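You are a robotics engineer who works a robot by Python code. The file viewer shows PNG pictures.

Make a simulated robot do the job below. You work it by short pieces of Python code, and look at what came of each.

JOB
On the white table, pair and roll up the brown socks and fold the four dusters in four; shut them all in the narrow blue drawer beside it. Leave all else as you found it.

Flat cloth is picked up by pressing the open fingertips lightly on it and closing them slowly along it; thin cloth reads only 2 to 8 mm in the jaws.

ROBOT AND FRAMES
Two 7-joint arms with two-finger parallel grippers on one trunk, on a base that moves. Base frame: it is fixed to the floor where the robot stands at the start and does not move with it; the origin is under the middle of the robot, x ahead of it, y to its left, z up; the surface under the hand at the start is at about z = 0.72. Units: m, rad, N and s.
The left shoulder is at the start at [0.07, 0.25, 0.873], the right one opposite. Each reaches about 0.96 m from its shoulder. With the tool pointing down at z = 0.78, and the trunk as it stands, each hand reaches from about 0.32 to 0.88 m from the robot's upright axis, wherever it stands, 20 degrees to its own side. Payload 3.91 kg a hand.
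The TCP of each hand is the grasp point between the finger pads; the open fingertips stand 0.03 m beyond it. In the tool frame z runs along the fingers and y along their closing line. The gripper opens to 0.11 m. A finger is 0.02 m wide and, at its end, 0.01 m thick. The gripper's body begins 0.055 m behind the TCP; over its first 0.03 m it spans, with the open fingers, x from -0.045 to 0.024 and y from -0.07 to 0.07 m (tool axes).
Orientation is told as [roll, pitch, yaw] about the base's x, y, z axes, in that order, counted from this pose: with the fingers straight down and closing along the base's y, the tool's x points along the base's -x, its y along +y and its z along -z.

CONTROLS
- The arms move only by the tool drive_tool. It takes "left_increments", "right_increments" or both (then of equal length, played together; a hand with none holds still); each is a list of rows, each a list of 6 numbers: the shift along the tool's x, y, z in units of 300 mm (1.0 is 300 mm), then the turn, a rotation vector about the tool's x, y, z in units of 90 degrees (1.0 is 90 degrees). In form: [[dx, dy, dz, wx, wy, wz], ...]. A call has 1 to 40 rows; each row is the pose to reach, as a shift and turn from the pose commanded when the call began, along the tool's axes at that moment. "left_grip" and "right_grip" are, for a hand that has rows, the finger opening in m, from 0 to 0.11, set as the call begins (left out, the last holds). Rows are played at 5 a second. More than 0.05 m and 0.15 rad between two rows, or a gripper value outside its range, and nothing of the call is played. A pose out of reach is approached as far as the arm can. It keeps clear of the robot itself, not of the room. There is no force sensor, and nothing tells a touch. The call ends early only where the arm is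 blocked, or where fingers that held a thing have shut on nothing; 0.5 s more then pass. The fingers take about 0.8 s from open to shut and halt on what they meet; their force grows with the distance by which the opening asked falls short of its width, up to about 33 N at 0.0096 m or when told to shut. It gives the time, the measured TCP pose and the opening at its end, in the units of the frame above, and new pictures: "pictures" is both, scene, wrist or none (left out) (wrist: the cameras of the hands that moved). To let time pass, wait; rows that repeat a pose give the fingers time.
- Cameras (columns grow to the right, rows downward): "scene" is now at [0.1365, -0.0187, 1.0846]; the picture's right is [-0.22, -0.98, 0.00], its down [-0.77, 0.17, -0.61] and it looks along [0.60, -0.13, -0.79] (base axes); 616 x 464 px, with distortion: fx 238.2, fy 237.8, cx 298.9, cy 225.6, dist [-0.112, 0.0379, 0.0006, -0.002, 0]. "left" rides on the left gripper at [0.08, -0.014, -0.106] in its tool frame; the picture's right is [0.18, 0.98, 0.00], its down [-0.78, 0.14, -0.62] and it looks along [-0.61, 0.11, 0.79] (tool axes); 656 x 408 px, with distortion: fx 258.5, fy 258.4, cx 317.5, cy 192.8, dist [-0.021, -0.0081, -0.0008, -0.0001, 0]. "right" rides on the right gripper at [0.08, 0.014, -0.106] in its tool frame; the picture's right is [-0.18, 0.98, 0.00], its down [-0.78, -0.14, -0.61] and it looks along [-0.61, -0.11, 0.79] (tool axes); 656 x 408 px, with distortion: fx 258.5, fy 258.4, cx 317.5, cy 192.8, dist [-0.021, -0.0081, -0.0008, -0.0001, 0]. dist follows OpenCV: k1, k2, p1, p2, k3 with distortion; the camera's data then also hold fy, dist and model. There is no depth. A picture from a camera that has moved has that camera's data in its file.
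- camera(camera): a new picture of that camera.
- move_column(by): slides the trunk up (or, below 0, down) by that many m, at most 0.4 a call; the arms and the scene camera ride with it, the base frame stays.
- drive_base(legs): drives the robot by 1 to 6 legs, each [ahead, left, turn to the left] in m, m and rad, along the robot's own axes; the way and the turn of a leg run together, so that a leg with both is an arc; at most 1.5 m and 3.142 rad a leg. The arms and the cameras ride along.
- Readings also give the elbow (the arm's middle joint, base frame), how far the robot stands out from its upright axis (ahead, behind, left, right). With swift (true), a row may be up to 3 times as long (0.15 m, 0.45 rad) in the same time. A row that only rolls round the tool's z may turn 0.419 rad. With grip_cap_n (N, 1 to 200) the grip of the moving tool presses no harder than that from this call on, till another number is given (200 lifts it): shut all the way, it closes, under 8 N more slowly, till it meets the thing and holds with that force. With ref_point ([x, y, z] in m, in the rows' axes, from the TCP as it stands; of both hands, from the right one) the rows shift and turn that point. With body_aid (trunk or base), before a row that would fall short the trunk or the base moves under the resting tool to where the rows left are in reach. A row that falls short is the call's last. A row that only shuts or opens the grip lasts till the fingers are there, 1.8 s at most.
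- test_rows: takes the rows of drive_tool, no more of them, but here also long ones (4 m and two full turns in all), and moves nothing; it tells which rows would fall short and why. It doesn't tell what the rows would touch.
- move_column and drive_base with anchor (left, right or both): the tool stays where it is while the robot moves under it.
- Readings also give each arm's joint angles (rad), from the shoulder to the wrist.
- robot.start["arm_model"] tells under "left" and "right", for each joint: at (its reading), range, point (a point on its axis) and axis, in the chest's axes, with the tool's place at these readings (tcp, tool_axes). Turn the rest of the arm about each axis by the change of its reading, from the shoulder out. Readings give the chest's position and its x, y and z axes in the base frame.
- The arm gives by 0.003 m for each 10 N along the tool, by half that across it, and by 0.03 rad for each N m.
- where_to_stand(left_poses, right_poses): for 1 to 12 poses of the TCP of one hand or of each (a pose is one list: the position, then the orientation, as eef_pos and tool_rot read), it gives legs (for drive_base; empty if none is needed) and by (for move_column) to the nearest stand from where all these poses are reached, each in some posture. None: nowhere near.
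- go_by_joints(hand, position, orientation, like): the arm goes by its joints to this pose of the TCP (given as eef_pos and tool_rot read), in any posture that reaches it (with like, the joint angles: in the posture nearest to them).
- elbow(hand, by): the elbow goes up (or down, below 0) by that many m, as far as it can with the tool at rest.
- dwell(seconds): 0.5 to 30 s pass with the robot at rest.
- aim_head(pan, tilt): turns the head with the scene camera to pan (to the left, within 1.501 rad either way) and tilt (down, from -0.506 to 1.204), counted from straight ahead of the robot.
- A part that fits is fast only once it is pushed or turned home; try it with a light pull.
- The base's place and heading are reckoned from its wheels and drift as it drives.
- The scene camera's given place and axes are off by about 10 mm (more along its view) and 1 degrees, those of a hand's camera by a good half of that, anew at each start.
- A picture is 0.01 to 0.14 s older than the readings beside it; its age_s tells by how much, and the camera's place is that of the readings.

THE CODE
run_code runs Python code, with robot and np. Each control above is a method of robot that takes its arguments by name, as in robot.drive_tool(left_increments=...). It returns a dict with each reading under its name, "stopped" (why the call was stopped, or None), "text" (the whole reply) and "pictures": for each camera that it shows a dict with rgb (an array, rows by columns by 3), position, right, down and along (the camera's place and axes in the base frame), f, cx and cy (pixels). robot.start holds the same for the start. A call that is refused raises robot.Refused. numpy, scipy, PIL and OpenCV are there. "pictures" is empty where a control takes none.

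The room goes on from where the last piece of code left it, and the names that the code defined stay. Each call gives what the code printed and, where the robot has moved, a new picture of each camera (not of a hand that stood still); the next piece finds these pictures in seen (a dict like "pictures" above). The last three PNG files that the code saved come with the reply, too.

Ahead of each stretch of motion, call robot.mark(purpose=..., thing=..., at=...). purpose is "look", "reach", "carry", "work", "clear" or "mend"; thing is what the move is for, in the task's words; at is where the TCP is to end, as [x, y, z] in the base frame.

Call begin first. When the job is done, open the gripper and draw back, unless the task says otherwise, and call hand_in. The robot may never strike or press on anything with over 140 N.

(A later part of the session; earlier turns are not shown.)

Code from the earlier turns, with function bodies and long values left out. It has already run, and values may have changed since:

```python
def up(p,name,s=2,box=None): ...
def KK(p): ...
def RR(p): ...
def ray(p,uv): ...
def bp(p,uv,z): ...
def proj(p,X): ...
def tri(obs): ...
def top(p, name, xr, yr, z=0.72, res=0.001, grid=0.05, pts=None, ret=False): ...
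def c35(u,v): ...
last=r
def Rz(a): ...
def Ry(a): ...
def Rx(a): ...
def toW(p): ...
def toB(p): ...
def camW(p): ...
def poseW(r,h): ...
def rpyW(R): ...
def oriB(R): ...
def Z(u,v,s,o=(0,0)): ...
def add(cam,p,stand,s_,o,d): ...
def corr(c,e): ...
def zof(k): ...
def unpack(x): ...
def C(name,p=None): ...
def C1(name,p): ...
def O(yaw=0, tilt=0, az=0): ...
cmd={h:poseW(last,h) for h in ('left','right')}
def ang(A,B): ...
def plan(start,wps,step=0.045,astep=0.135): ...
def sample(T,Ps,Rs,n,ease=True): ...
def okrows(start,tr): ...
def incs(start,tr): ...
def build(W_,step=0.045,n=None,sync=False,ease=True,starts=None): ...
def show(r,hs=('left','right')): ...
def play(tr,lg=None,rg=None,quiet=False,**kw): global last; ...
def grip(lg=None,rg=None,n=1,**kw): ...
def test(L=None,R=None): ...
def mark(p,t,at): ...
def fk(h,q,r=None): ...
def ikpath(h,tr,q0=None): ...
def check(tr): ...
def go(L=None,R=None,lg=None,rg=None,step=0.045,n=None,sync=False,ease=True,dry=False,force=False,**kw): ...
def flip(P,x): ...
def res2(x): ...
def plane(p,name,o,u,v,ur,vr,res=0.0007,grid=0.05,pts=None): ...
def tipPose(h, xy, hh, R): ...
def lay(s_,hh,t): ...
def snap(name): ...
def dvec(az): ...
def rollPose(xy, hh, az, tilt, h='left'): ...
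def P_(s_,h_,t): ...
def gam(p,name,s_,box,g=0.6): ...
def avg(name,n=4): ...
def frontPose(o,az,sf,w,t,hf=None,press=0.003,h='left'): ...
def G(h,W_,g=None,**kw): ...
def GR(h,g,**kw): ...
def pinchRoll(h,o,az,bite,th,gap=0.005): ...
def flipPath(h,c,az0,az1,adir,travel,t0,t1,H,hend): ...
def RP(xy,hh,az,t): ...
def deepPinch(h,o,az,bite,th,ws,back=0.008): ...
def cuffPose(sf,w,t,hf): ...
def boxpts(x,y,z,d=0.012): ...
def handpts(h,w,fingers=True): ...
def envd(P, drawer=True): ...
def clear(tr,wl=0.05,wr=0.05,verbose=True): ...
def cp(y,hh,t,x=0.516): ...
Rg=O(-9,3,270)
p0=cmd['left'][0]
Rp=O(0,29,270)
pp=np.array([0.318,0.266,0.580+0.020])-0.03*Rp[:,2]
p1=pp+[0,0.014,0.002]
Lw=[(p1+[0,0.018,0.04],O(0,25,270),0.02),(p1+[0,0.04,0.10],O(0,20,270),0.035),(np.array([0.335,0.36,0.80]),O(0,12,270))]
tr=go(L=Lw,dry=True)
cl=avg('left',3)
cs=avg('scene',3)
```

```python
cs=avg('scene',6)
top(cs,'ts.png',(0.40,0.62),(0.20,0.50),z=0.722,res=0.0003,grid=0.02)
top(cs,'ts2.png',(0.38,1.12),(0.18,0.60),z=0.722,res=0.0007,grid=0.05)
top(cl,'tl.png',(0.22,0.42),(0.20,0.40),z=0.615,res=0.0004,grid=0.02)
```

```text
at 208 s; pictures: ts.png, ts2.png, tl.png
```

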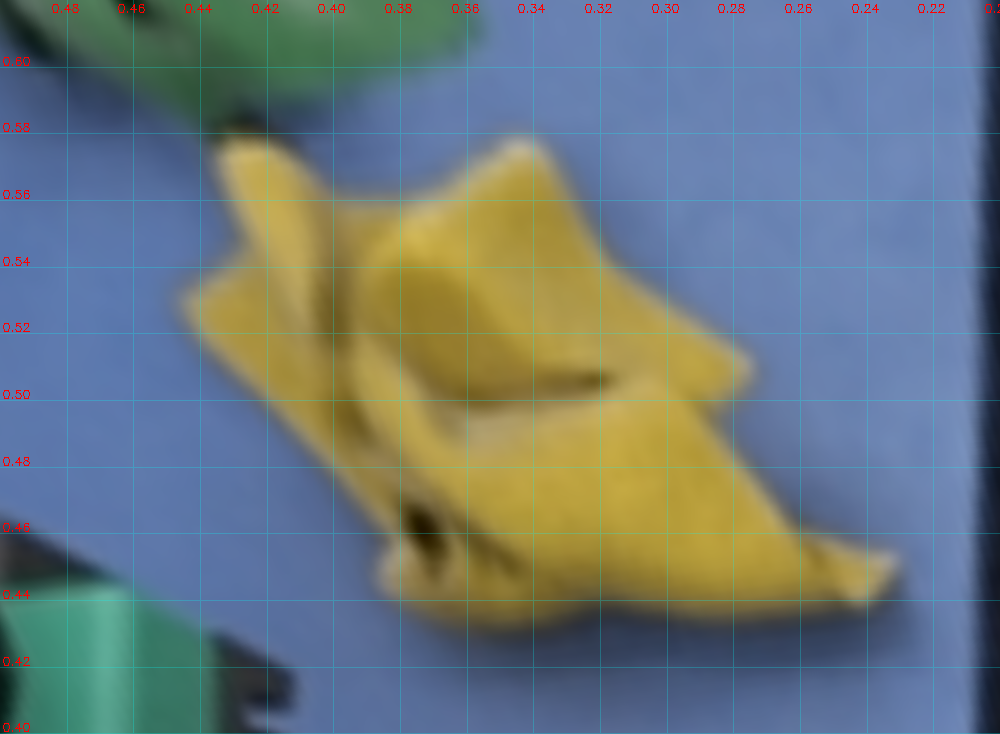

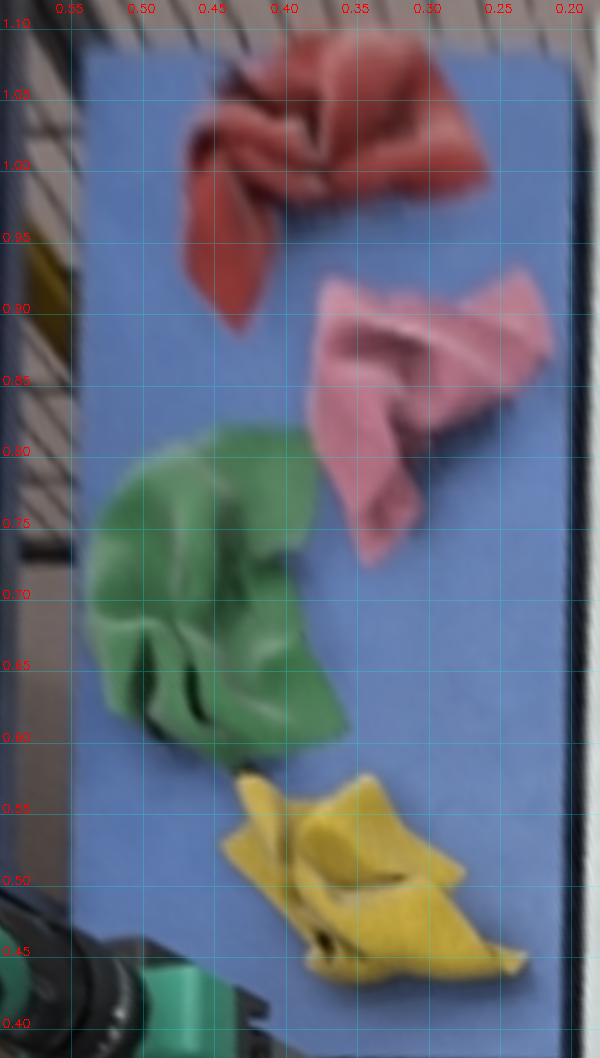

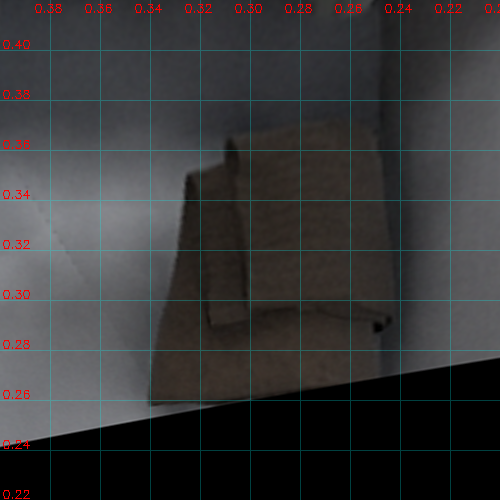

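```python
Lw=[(np.array([0.40,0.335,0.845]),O(0,6,270)),(np.array([0.505,0.295,0.85]),O(0,0,270))]
tr=go(L=Lw,dry=True); clear(tr,0.04,0.022)
mark('reach','corner of the yellow duster',(0.512,0.28,0.755))
play(tr,lg=0.036)
cl=avg('left',4); cs2=avg('scene',3)
up(cl,'l.png',2); top(cl,'tl.png',(0.40,0.62),(0.20,0.50),z=0.728,res=0.0003,grid=0.02)
```

```text
6 every row is in reach
hands 0.529 @ 5 | body-env L,R [0.134 0.196] [0 0] | all-env L,R [0.063 0.133] [0 0] n 6
left p [0.5035 0.2944 0.8502] err [-1.5 -0.6  0.2] [ 0.002 -0.002 -0.003] w 0.0377 q [1.262, 1.058, -1.473, 2.025, 1.354, -1.48, 0.965] elb [0.28 0.59 1.08]
t 210.6 stopped None chest z 1.142
at 211 s; pictures: scene, left, l.png, tl.png
```

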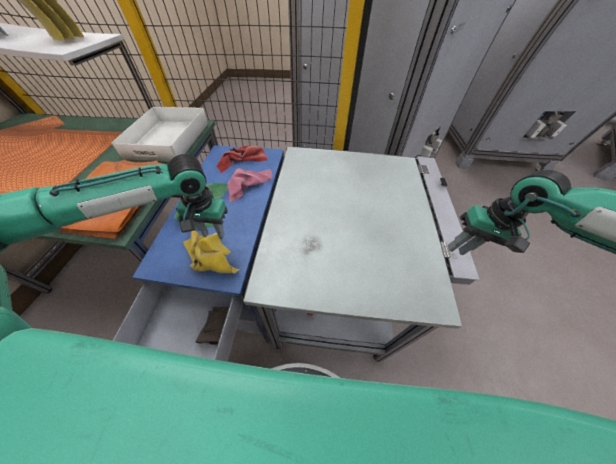

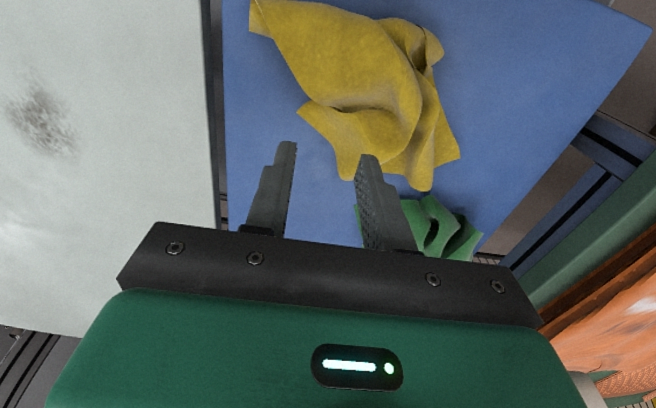

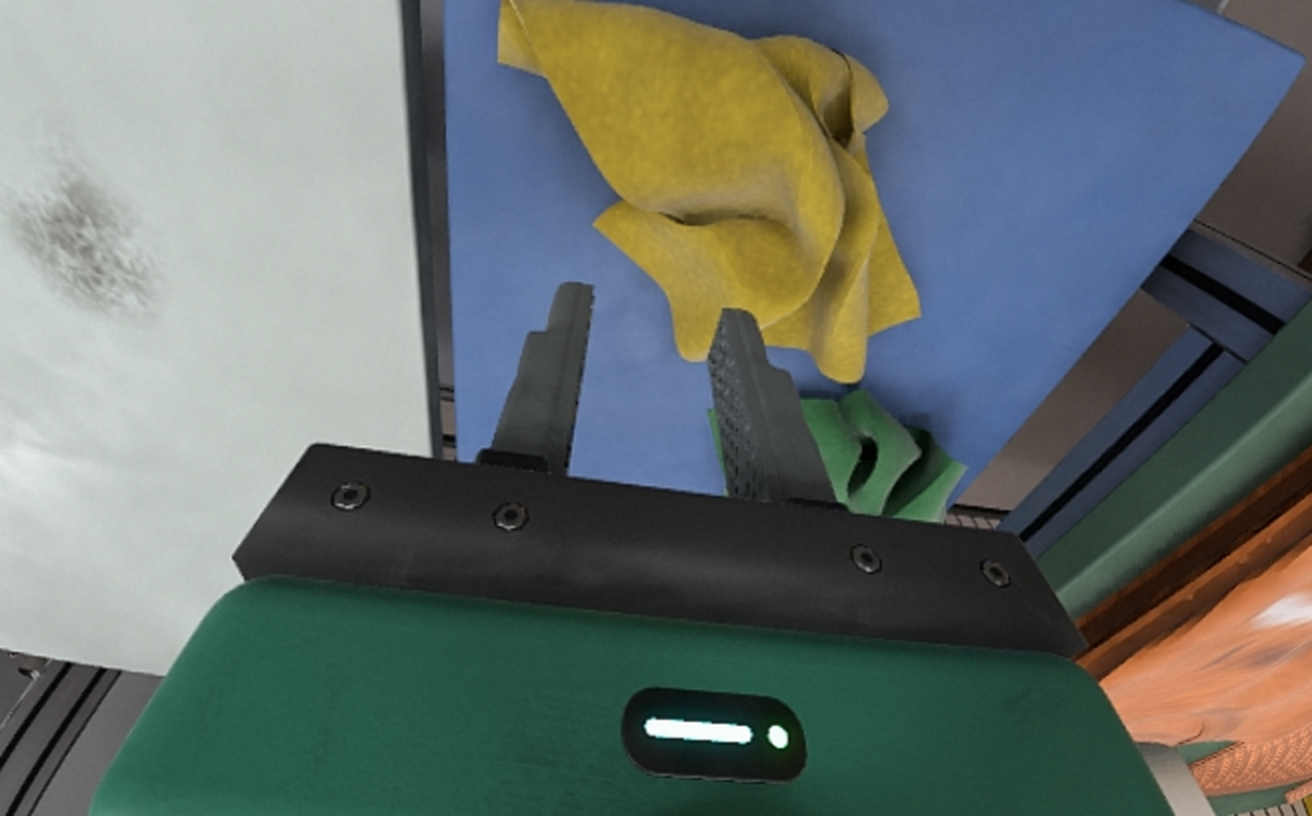

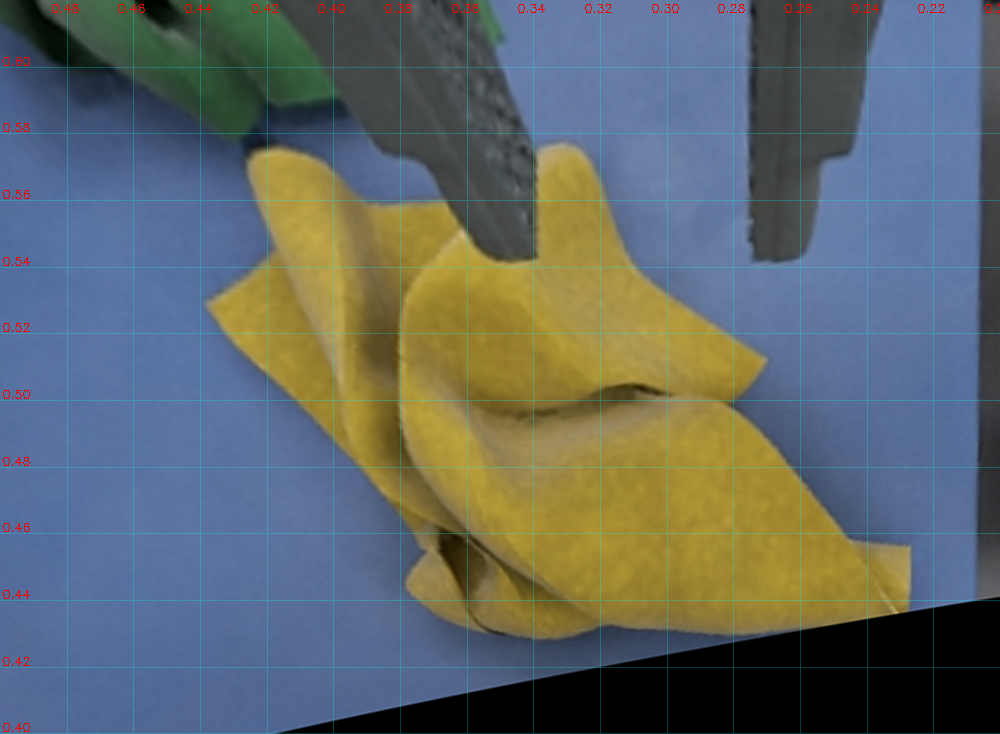

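```python
def cornerPose(h,c,az,yaw,bite=0.030,gap=0.004,hh=0.0,tilt=0,taz=0):
    # c: corner; az: direction into the cloth
    R=O(yaw,tilt,taz); return tipPose(h,np.array(c)+dvec(az)*(bite-gap)/2,hh,R),R
pa,Ra=cornerPose('left',(0.513,0.269),92,2,hh=-0.001)
go(L=[(pa+[0,0,0.025],Ra,0.035),(pa,Ra,0.01)],lg=0.034)
cl=avg('left',2); up(cl,'l.png',4,(200,60,460,260))
```

```text
left p [0.5115 0.2814 0.7543] err [-1.1 -0.6  1.8] [ 0.004 -0.003 -0.001] w 0.0337 q [1.131, 0.97, -1.552, 1.904, 1.21, -1.33, 1.009] elb [0.29 0.57 1.04]
t 212.3 stopped None chest z 1.1427
at 212 s; pictures: scene, left, l.png
```

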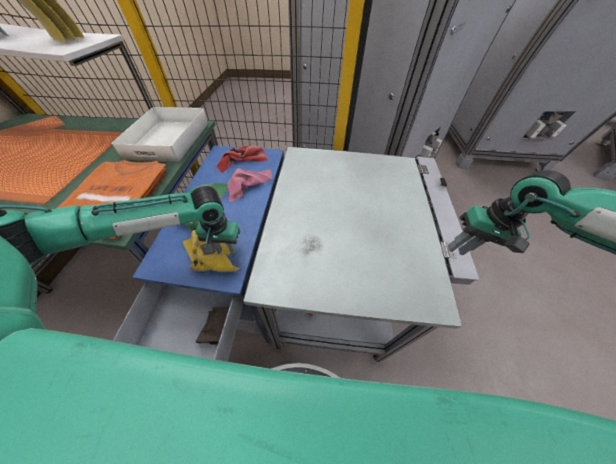

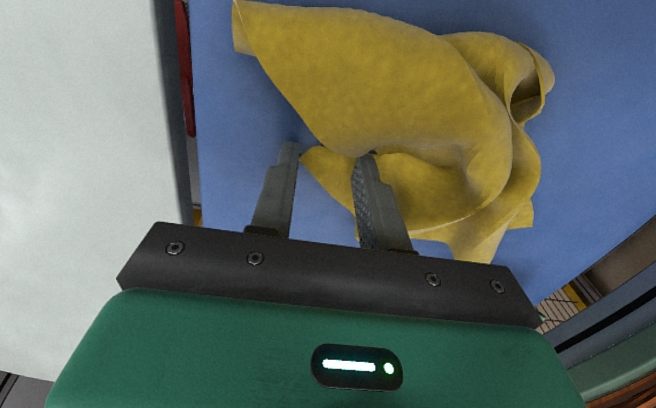

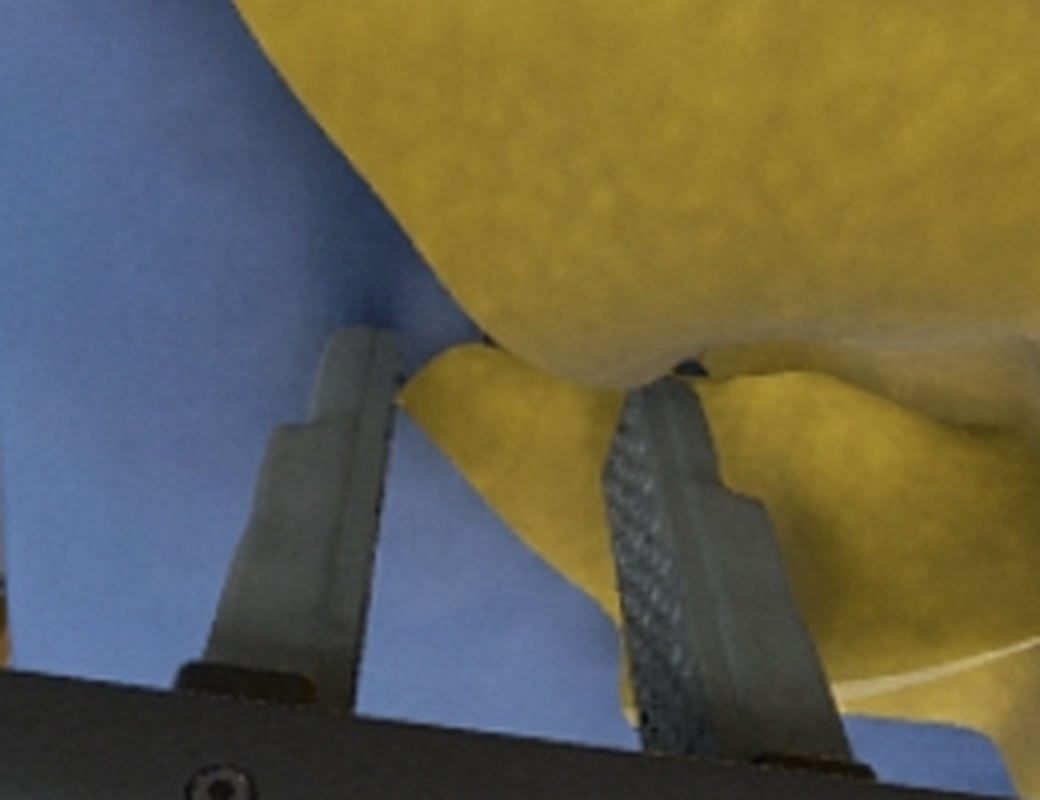

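```python
go(L=[(pa+[0.001,0,-0.0015],Ra)],n=1,ease=False)
grip(lg=0.0,grip_cap_n=20)
cl=avg('left',1); up(cl,'l.png',4,(200,60,460,260))
```

```text
left p [0.5119 0.2813 0.754 ] err [-1.6 -0.7  3. ] [ 0.005 -0.005 -0.001] w 0.0337 q [1.131, 0.967, -1.552, 1.901, 1.208, -1.332, 1.009] elb [0.29 0.57 1.04]
t 212.7 stopped None chest z 1.1428
left p [0.5124 0.2815 0.7541] err [-1.1 -0.5  3.1] [-0.002 -0.004  0.   ] w 0.0019 q [1.129, 0.969, -1.546, 1.897, 1.215, -1.328, 1.002] elb [0.29 0.57 1.04]
t 214.2 stopped None chest z 1.1427
at 214 s; pictures: scene, left, l.png
```

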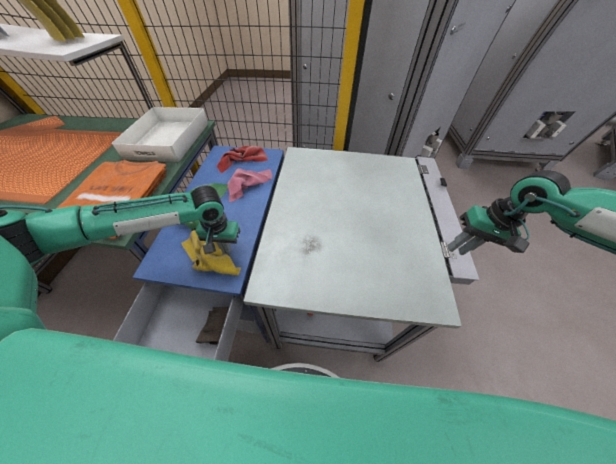

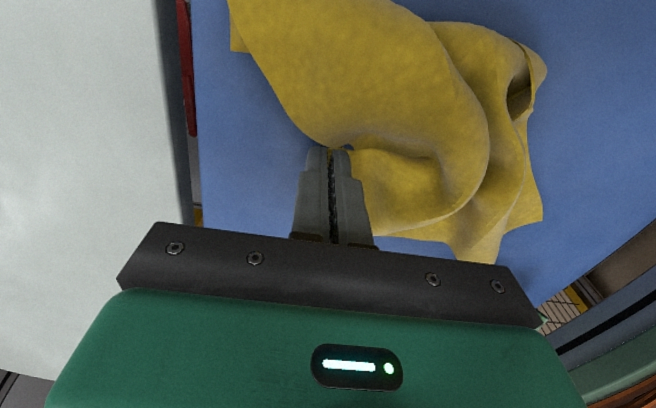

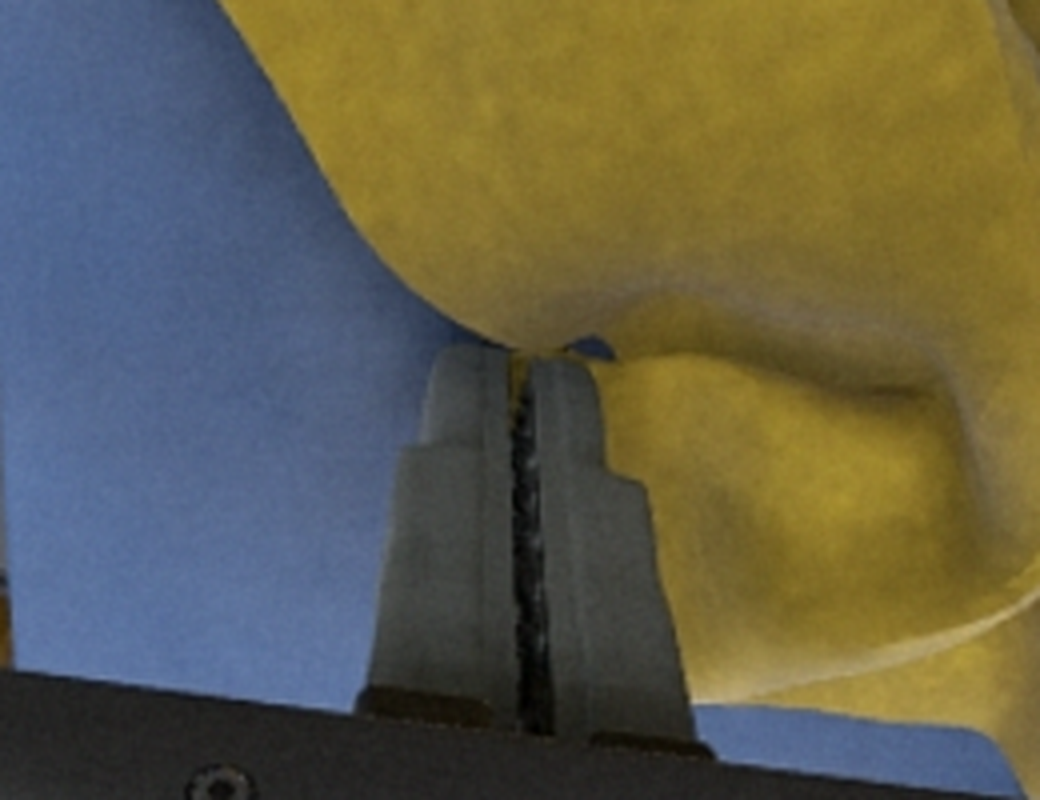

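```python
Lw=[(pa+[0.004,0.0,0.05],Ra,0.03),(np.array([0.525,0.265,0.93]),O(-20,8,270)),(np.array([0.545,0.19,1.06]),O(-55,22,280)),(np.array([0.56,0.06,1.11]),O(-90,35,290))]
tr=go(L=Lw,dry=True); clear(tr,0.004,0.022)
mark('carry','yellow duster to the white table',Lw[-1][0])
play(tr)
cl=avg('left',3); cs=avg('scene',3)
up(cl,'l.png',2); up(cs,'s.png',4,(190,60,440,310))
```

```text
16 every row is in reach
hands 0.364 @ 15 | body-env L,R [0.1   0.196] [0 0] | all-env L,R [0.015 0.133] [0 0] n 16
left p [0.5588 0.0588 1.1115] err [-1.2 -1.2  1.5] [ 0.001  0.001 -0.003] w 0.0019 q [1.515, 0.675, -1.152, 1.93, 1.642, -1.333, -0.314] elb [0.39 0.48 1.13]
t 217.9 stopped None chest z 1.1424
at 222 s; pictures: scene, left, l.png, s.png
```

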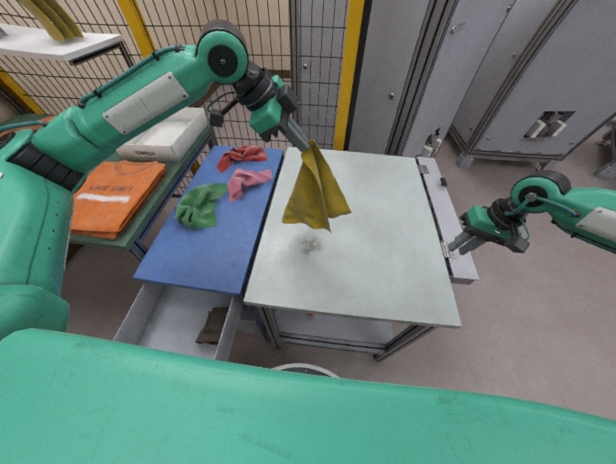

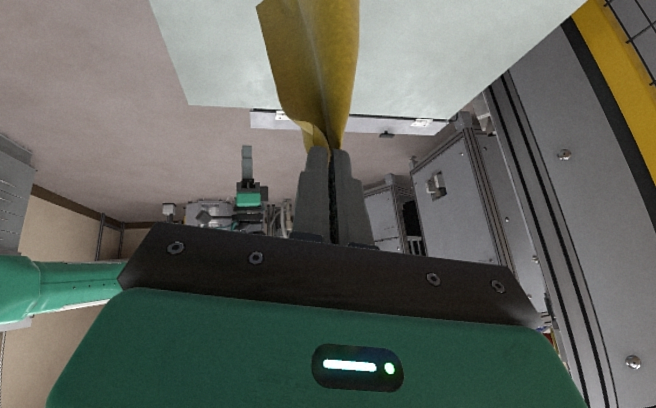

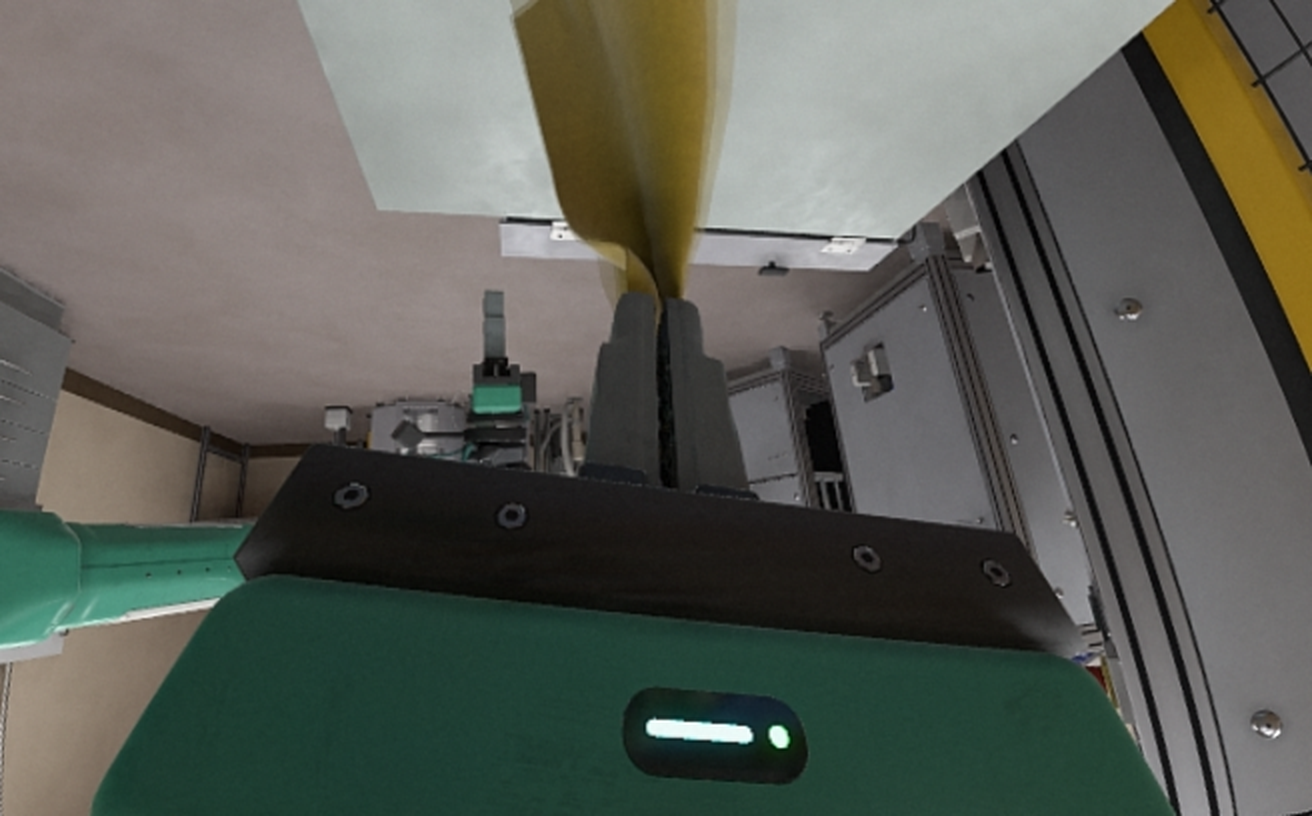

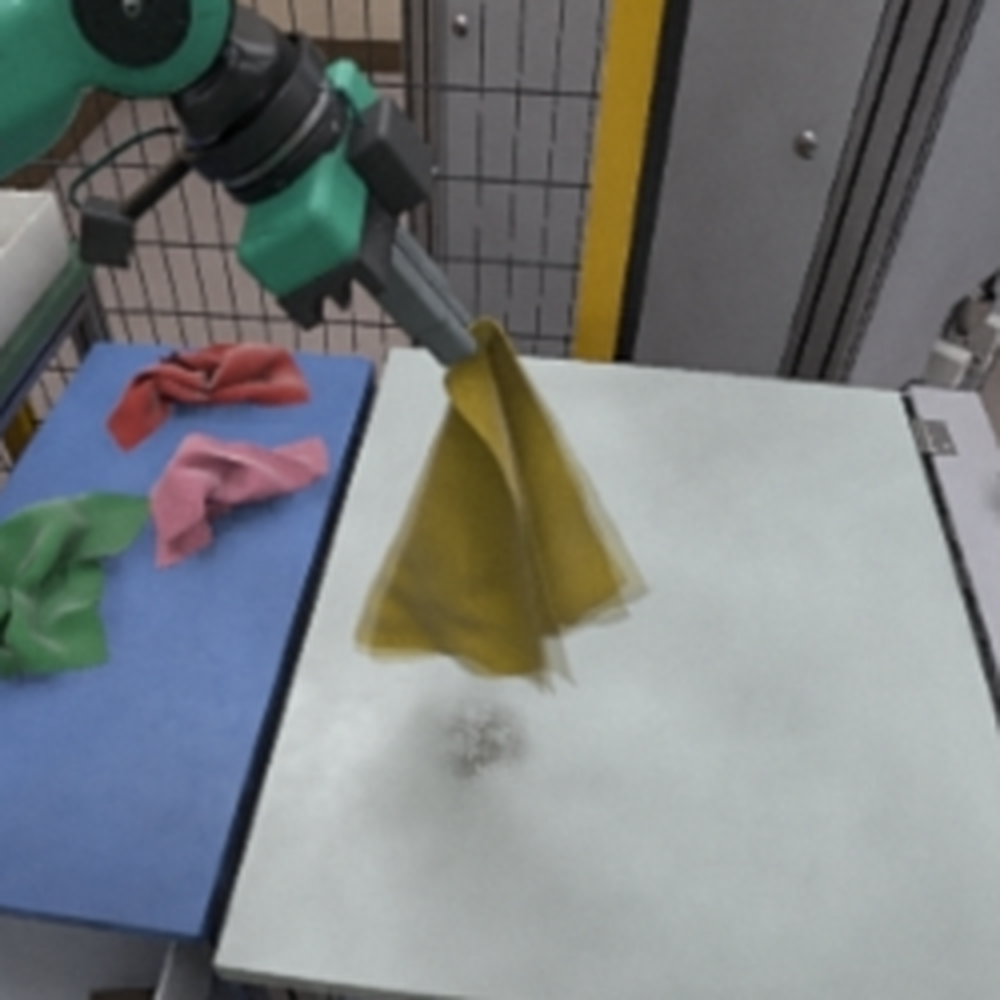

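```python
cs=snap('scene'); cl=snap('left'); cr=snap('right')
up(cs,'s.png',9,(265,125,370,245)); up(cl,'l.png',4,(220,0,420,200)); up(cr,'r.png',1)
print(cs['position'])
```

```text
[0.1398 0.0067 1.3585]
at 223 s; pictures: s.png, l.png, r.png
```

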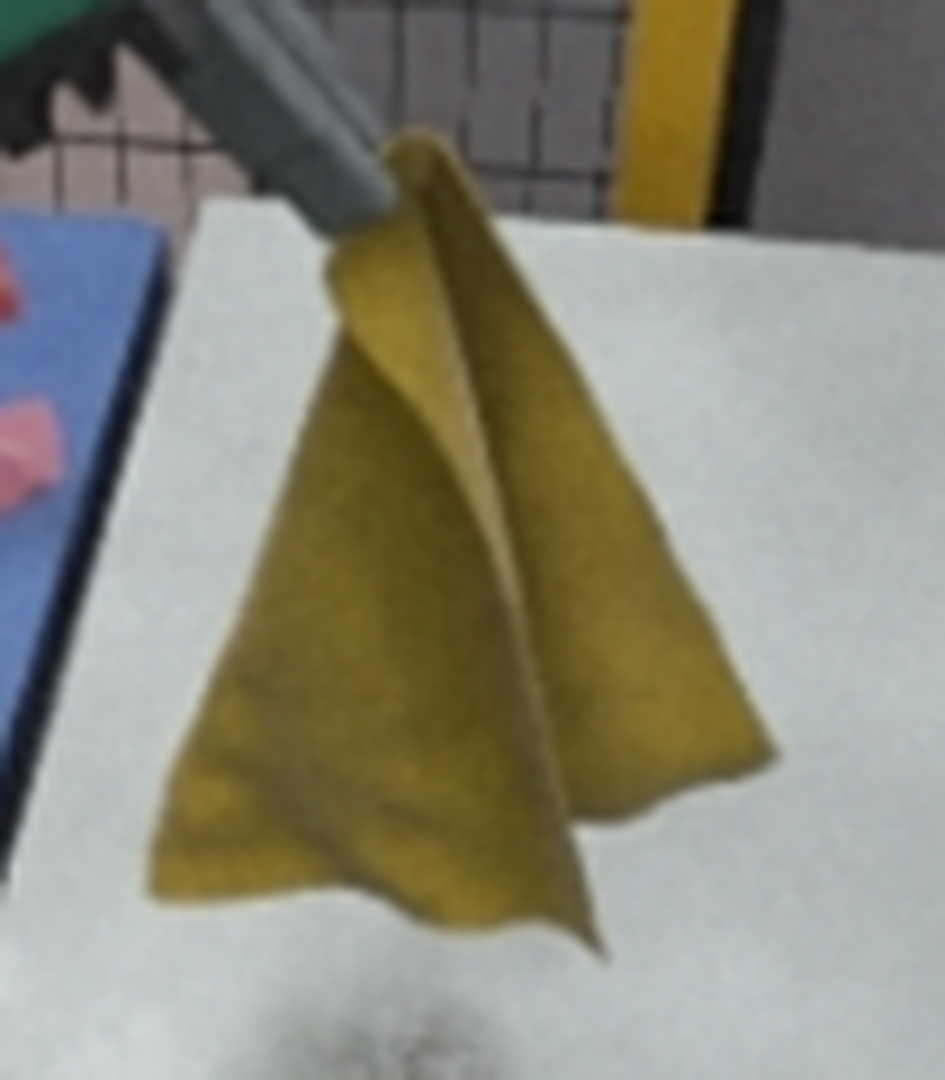

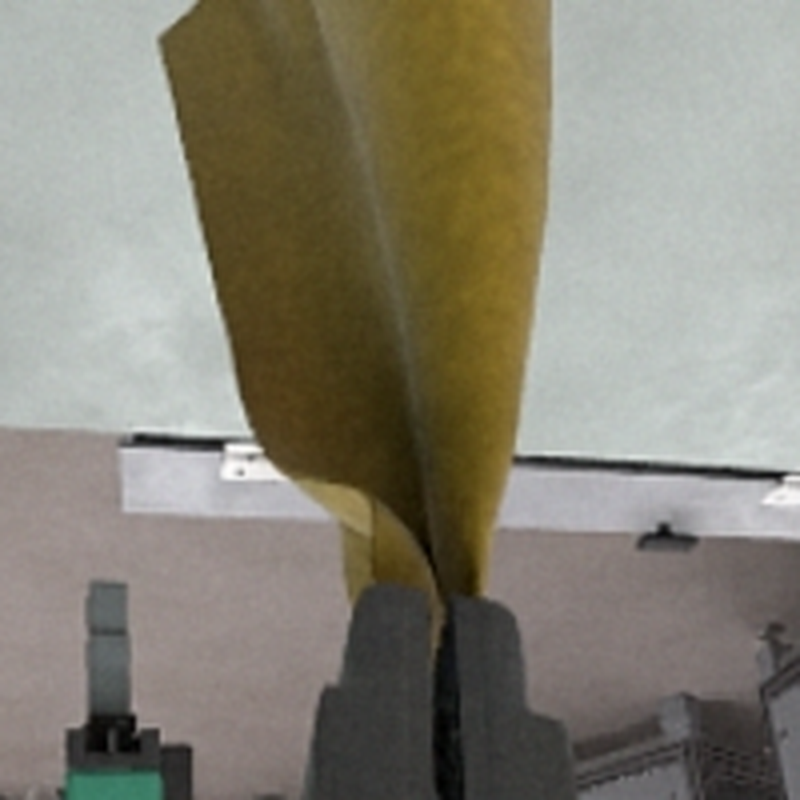

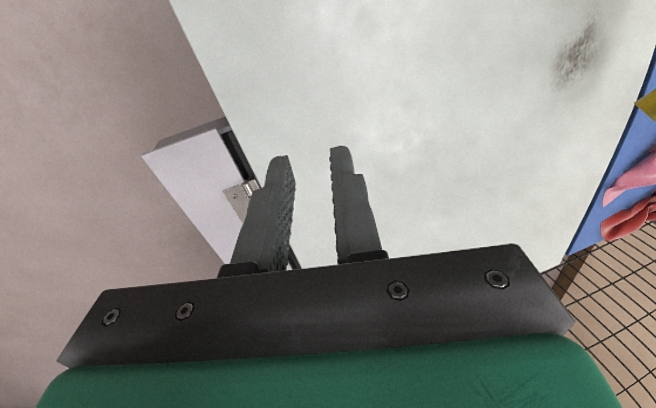

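```python
so=(265,125)
B,e=tri([(cs,Z(605,960,9,so)),(cl,Z(160,37,4,(220,0)))]); print('B',B,e)
tip=cmd['left'][0]+0.03*cmd['left'][1][:,2]; print('tip',tip,np.linalg.norm(B-tip))
print(tri([(cs,Z(152,895,9,so)),(cr,(635,103))]))
print(tri([(cs,Z(778,755,9,so)),(cr,(635,103))]))
print(tri([(cs,Z(605,960,9,so)),(cr,(635,103))]))
for nm,uv in (('C',(778,755)),('D',(152,895))):
    for z in (0.76,0.8,0.84,0.86,0.88,0.9,0.92):
        X=bp(cs,Z(*uv,9,so),z); X=np.ravel(X); print(nm,np.round(X,3),round(np.linalg.norm(X-tip),3),np.round(proj(cl,X)),np.round(proj(cr,X)))
```

```text
B [ 0.5283 -0.0339  0.8578] [array([ 1. , -0.9]), array([-1.9, -3.3])]
tip [0.5659 0.0438 1.0854] 0.2434892110112692
(array([0.6472, 0.129 , 0.7356]), [array([ 0.7, -4. ]), array([-3. , -9.2])])
(array([ 0.5761, -0.0796,  0.8637]), [array([-0.9,  8.3]), array([12.6, 24.9])])
(array([ 0.5702, -0.0358,  0.8189]), [array([ 0.7, -4.2]), array([ -4. , -12.1])])
C [ 0.706 -0.101  0.76 ] 0.383 [368.  17.] [505. 190.]
C [ 0.668 -0.094  0.8  ] 0.333 [351.  29.] [542. 182.]
C [ 0.63  -0.087  0.84 ] 0.285 [331.  42.] [592. 170.]
C [ 0.611 -0.083  0.86 ] 0.263 [320.  50.] [624. 162.]
C [ 0.592 -0.08   0.88 ] 0.241 [308.  58.] [661. 153.]
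C [ 0.573 -0.076  0.9  ] 0.221 [295.  67.] [699. 143.]
C [ 0.554 -0.072  0.92 ] 0.202 [281.  76.] [-1000. -1000.]
D [0.61  0.124 0.76 ] 0.338 [ 358. -209.] [657.  74.]
D [0.579 0.116 0.8  ] 0.295 [ 326. -201.] [691.  61.]
D [0.547 0.108 0.84 ] 0.254 [ 288. -185.] [-1000. -1000.]
D [0.532 0.104 0.86 ] 0.236 [ 265. -174.] [-1000. -1000.]
D [0.516 0.1   0.88 ] 0.219 [ 241. -161.] [-1000. -1000.]
D [0.5   0.096 0.9  ] 0.204 [ 214. -145.] [-1000. -1000.]
D [0.484 0.092 0.92 ] 0.191 [ 185. -127.] [-1000. -1000.]
at 223 s; pictures: none, as the robot has not moved
```

```python
Rc=O(-90,65,90); cC=np.array([0.59,-0.08,0.88])
ppre=cC-0.10*Rc[:,2]
Rw=[(np.array([0.55,-0.28,0.92]),O(-50,40,90)),(ppre,Rc)]
tr=go(R=Rw+[(cC,Rc)],dry=True); clear(tr,0.004,0.05)
mark('reach','second corner of the yellow duster',cC)
go(R=Rw,rg=0.05)
cs=snap('scene'); cr=snap('right'); cl=snap('left')
up(cs,'s.png',7,(265,125,420,245)); up(cr,'r.png',2); up(cl,'l.png',4,(220,0,420,200))
```

```text
16 every row is in reach
hands 0.179 @ 15 | body-env L,R [0.41  0.146] [ 0 15] | all-env L,R [0.361 0.128] [0 0] n 16
right p [ 0.5898 -0.17    0.9239] err [-0.2  0.7  1.6] [-0.001  0.002 -0.001] w 0.05 q [1.272, 0.974, -1.517, 1.698, -0.634, 0.833, -1.396] elb [ 0.3  -0.57  1.07]
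t 225.8 stopped None chest z 1.1429
at 226 s; pictures: scene, right, s.png, r.png, l.png
```

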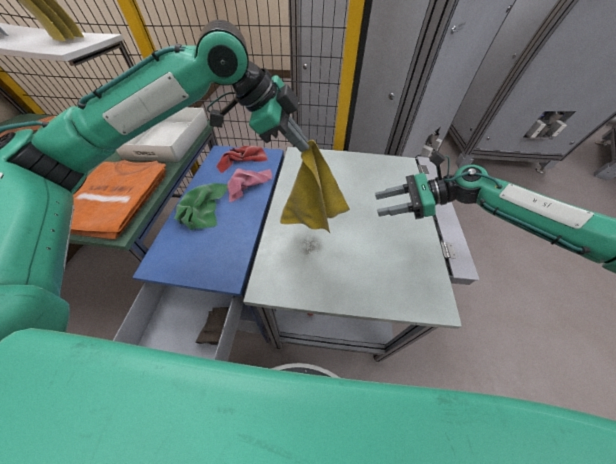

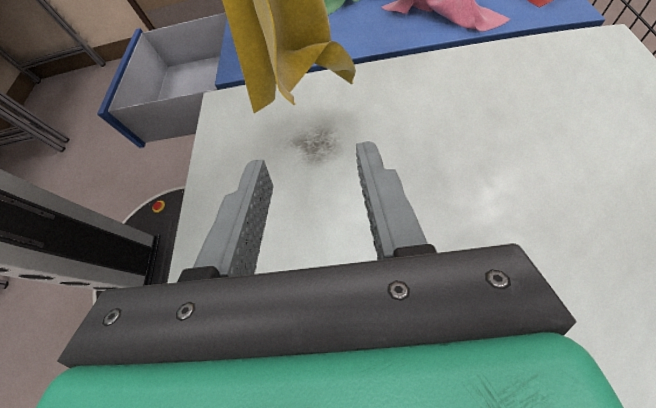

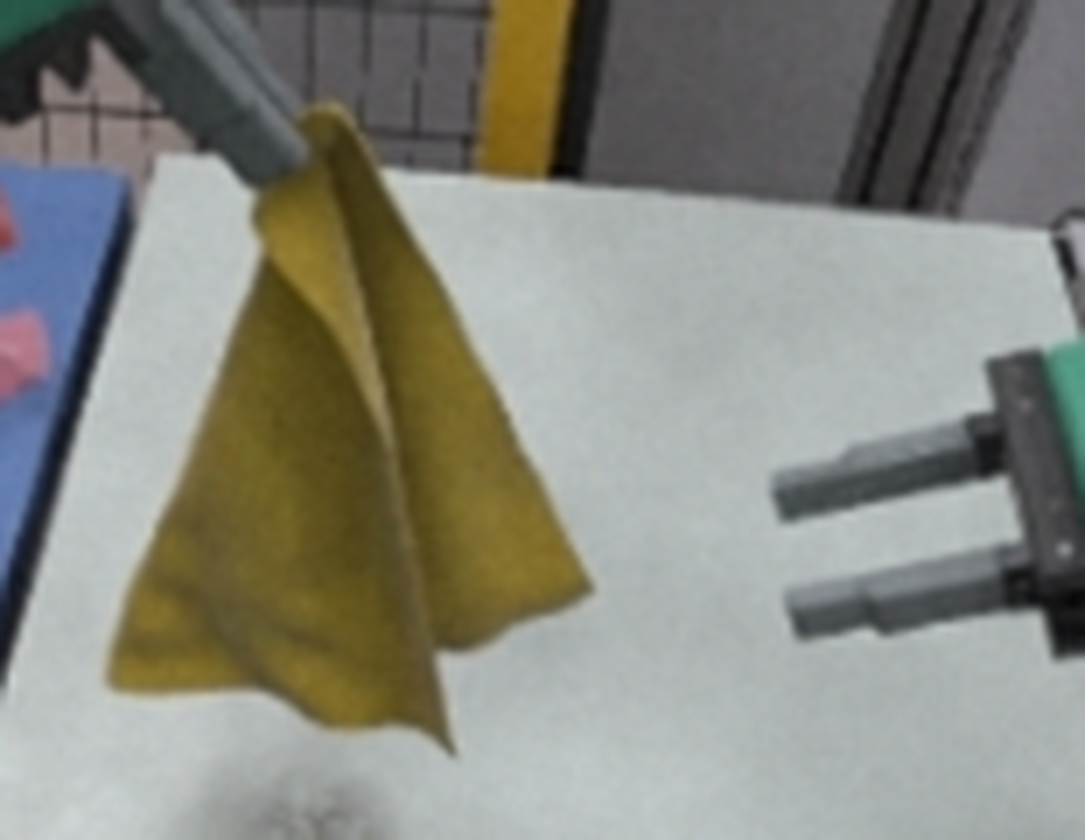

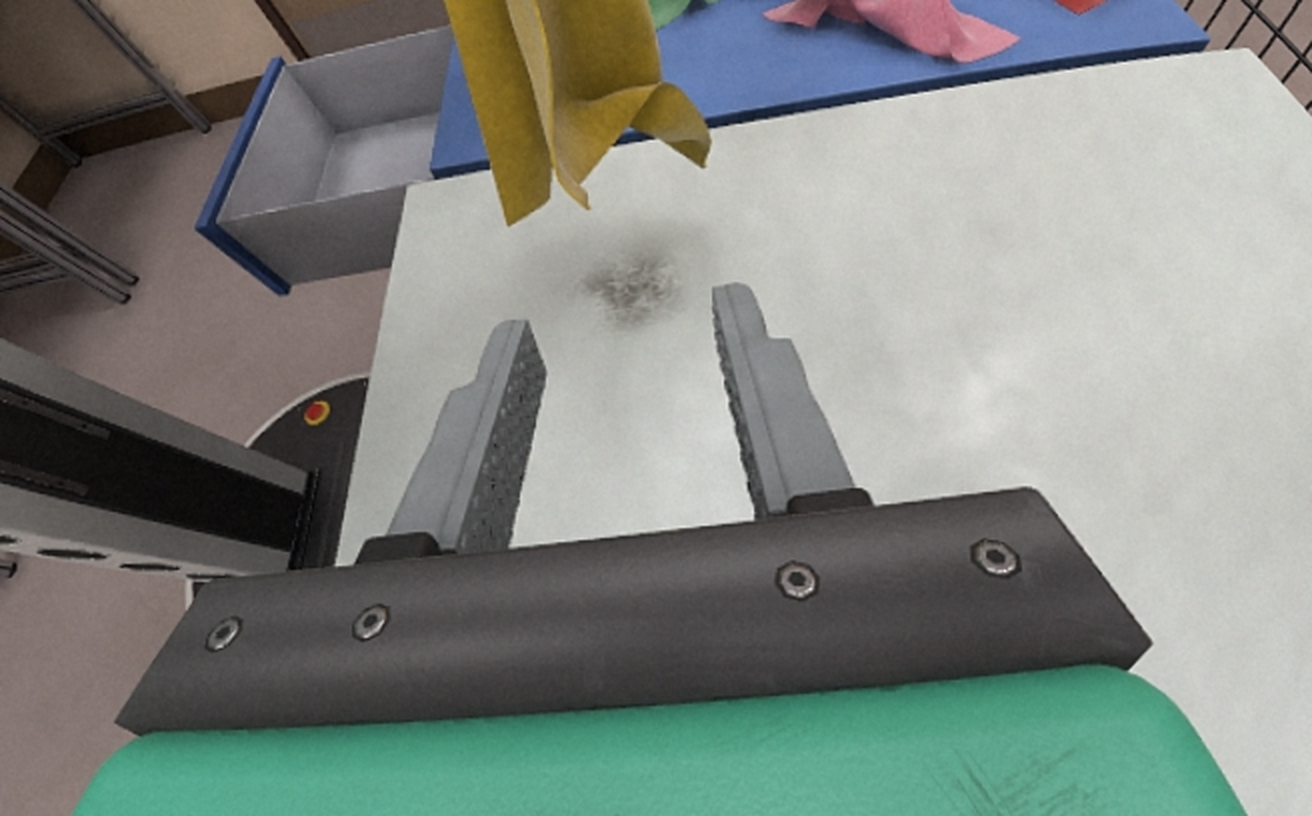

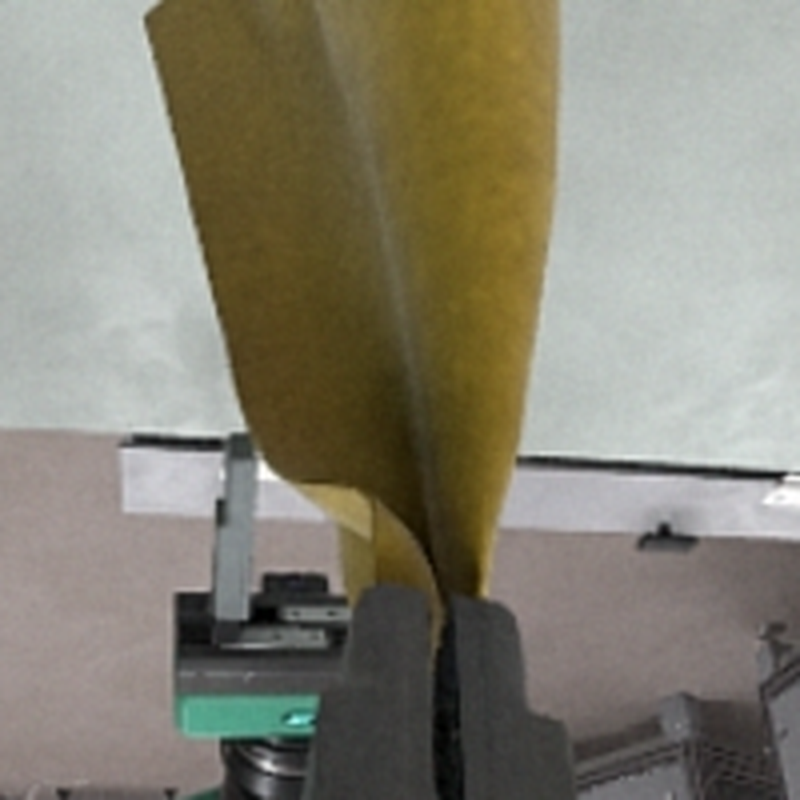

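```python
print('B',tri([(cs,Z(455,755,7,so)),(cr,Z(510,225,2))]), tri([(cs,Z(455,755,7,so)),(cr,Z(510,225,2)),(cl,Z(145,18,4,(220,0)))]))
print('C',tri([(cs,Z(596,592,7,so)),(cr,Z(590,208,2))]))
print('D',tri([(cs,Z(110,690,7,so)),(cr,Z(705,167,2))]))
cr=snap('right'); cs=snap('scene'); up(cr,'r.png',6,(215,0,375,130)); up(cs,'s.png',7,(265,125,420,245))
```

```text
B (array([ 0.5277, -0.0263,  0.8482]), [array([0.1, 0.1]), array([ 0.1, -0.2])]) (array([ 0.5269, -0.0299,  0.8529]), [array([ 1.6, -0.6]), array([-2.6, -0.8]), array([ 0.6, -4.8])])
C (array([ 0.5784, -0.0734,  0.8925]), [array([-0.1, -0.1]), array([-0.2,  0.4])])
D (array([0.6436, 0.1356, 0.7212]), [array([0.1, 0.2]), array([ 0.2, -0.4])])
at 226 s; pictures: r.png, s.png
```

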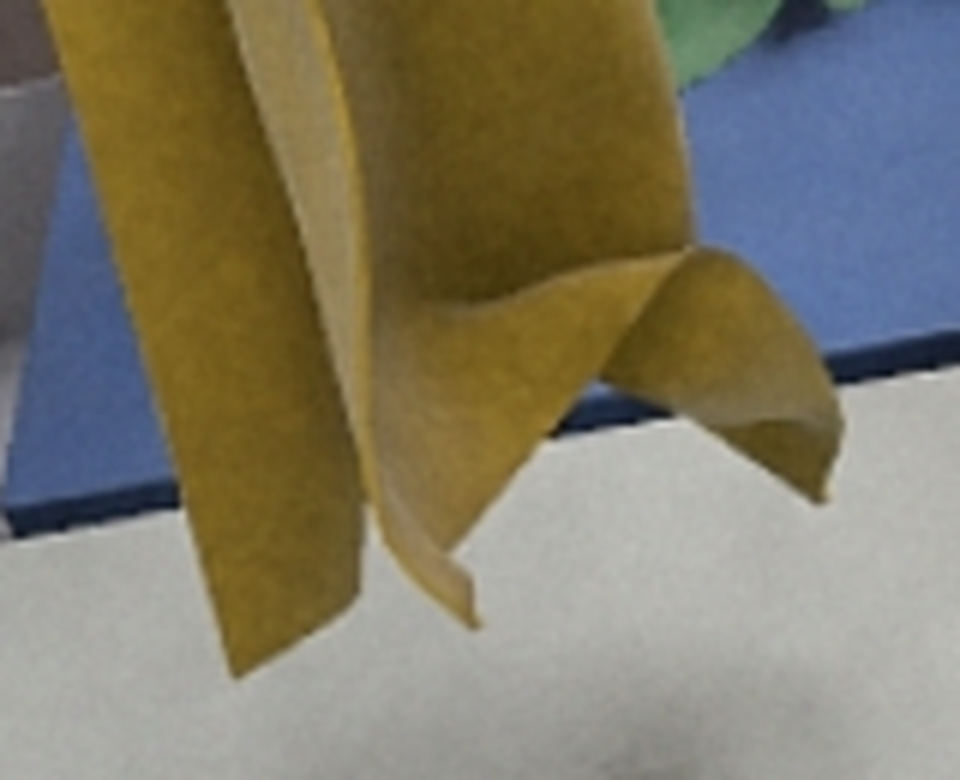

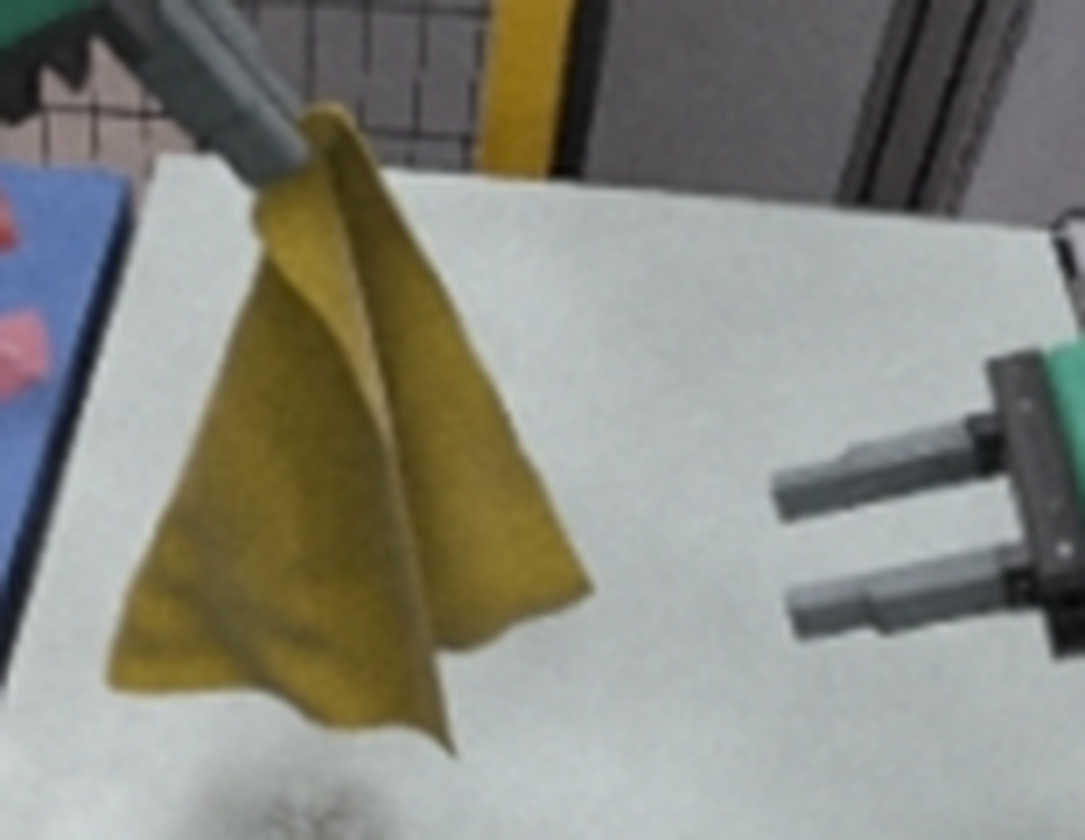

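```python
Rc=O(-90,68,90); tipC=np.array([0.574,-0.049,0.888]); pC=tipC-0.03*Rc[:,2]
go(R=[(pC-0.04*Rc[:,2],Rc,0.03),(pC,Rc,0.02)])
cr=snap('right'); up(cr,'r0.png',4,(190,20,450,240))
grip(rg=0.0,grip_cap_n=20)
cr=snap('right'); cs=snap('scene'); up(cr,'r.png',4,(190,20,450,240)); up(cs,'s.png',7,(265,125,420,245))
```

```text
right p [ 0.5731 -0.0762  0.901 ] err [-0.9  0.6  1.8] [-0.004  0.003 -0.001] w 0.05 q [1.237, 0.831, -1.557, 1.749, -0.668, 0.634, -1.353] elb [ 0.34 -0.53  1.05]
t 227.3 stopped None chest z 1.1417
right p [ 0.5729 -0.0761  0.9012] err [-1.1  0.7  2. ] [0.    0.004 0.001] w 0.0019 q [1.234, 0.831, -1.553, 1.749, -0.667, 0.635, -1.354] elb [ 0.34 -0.53  1.05]
t 229.6 stopped None chest z 1.1417
at 230 s; pictures: scene, right, r0.png, r.png, s.png
```

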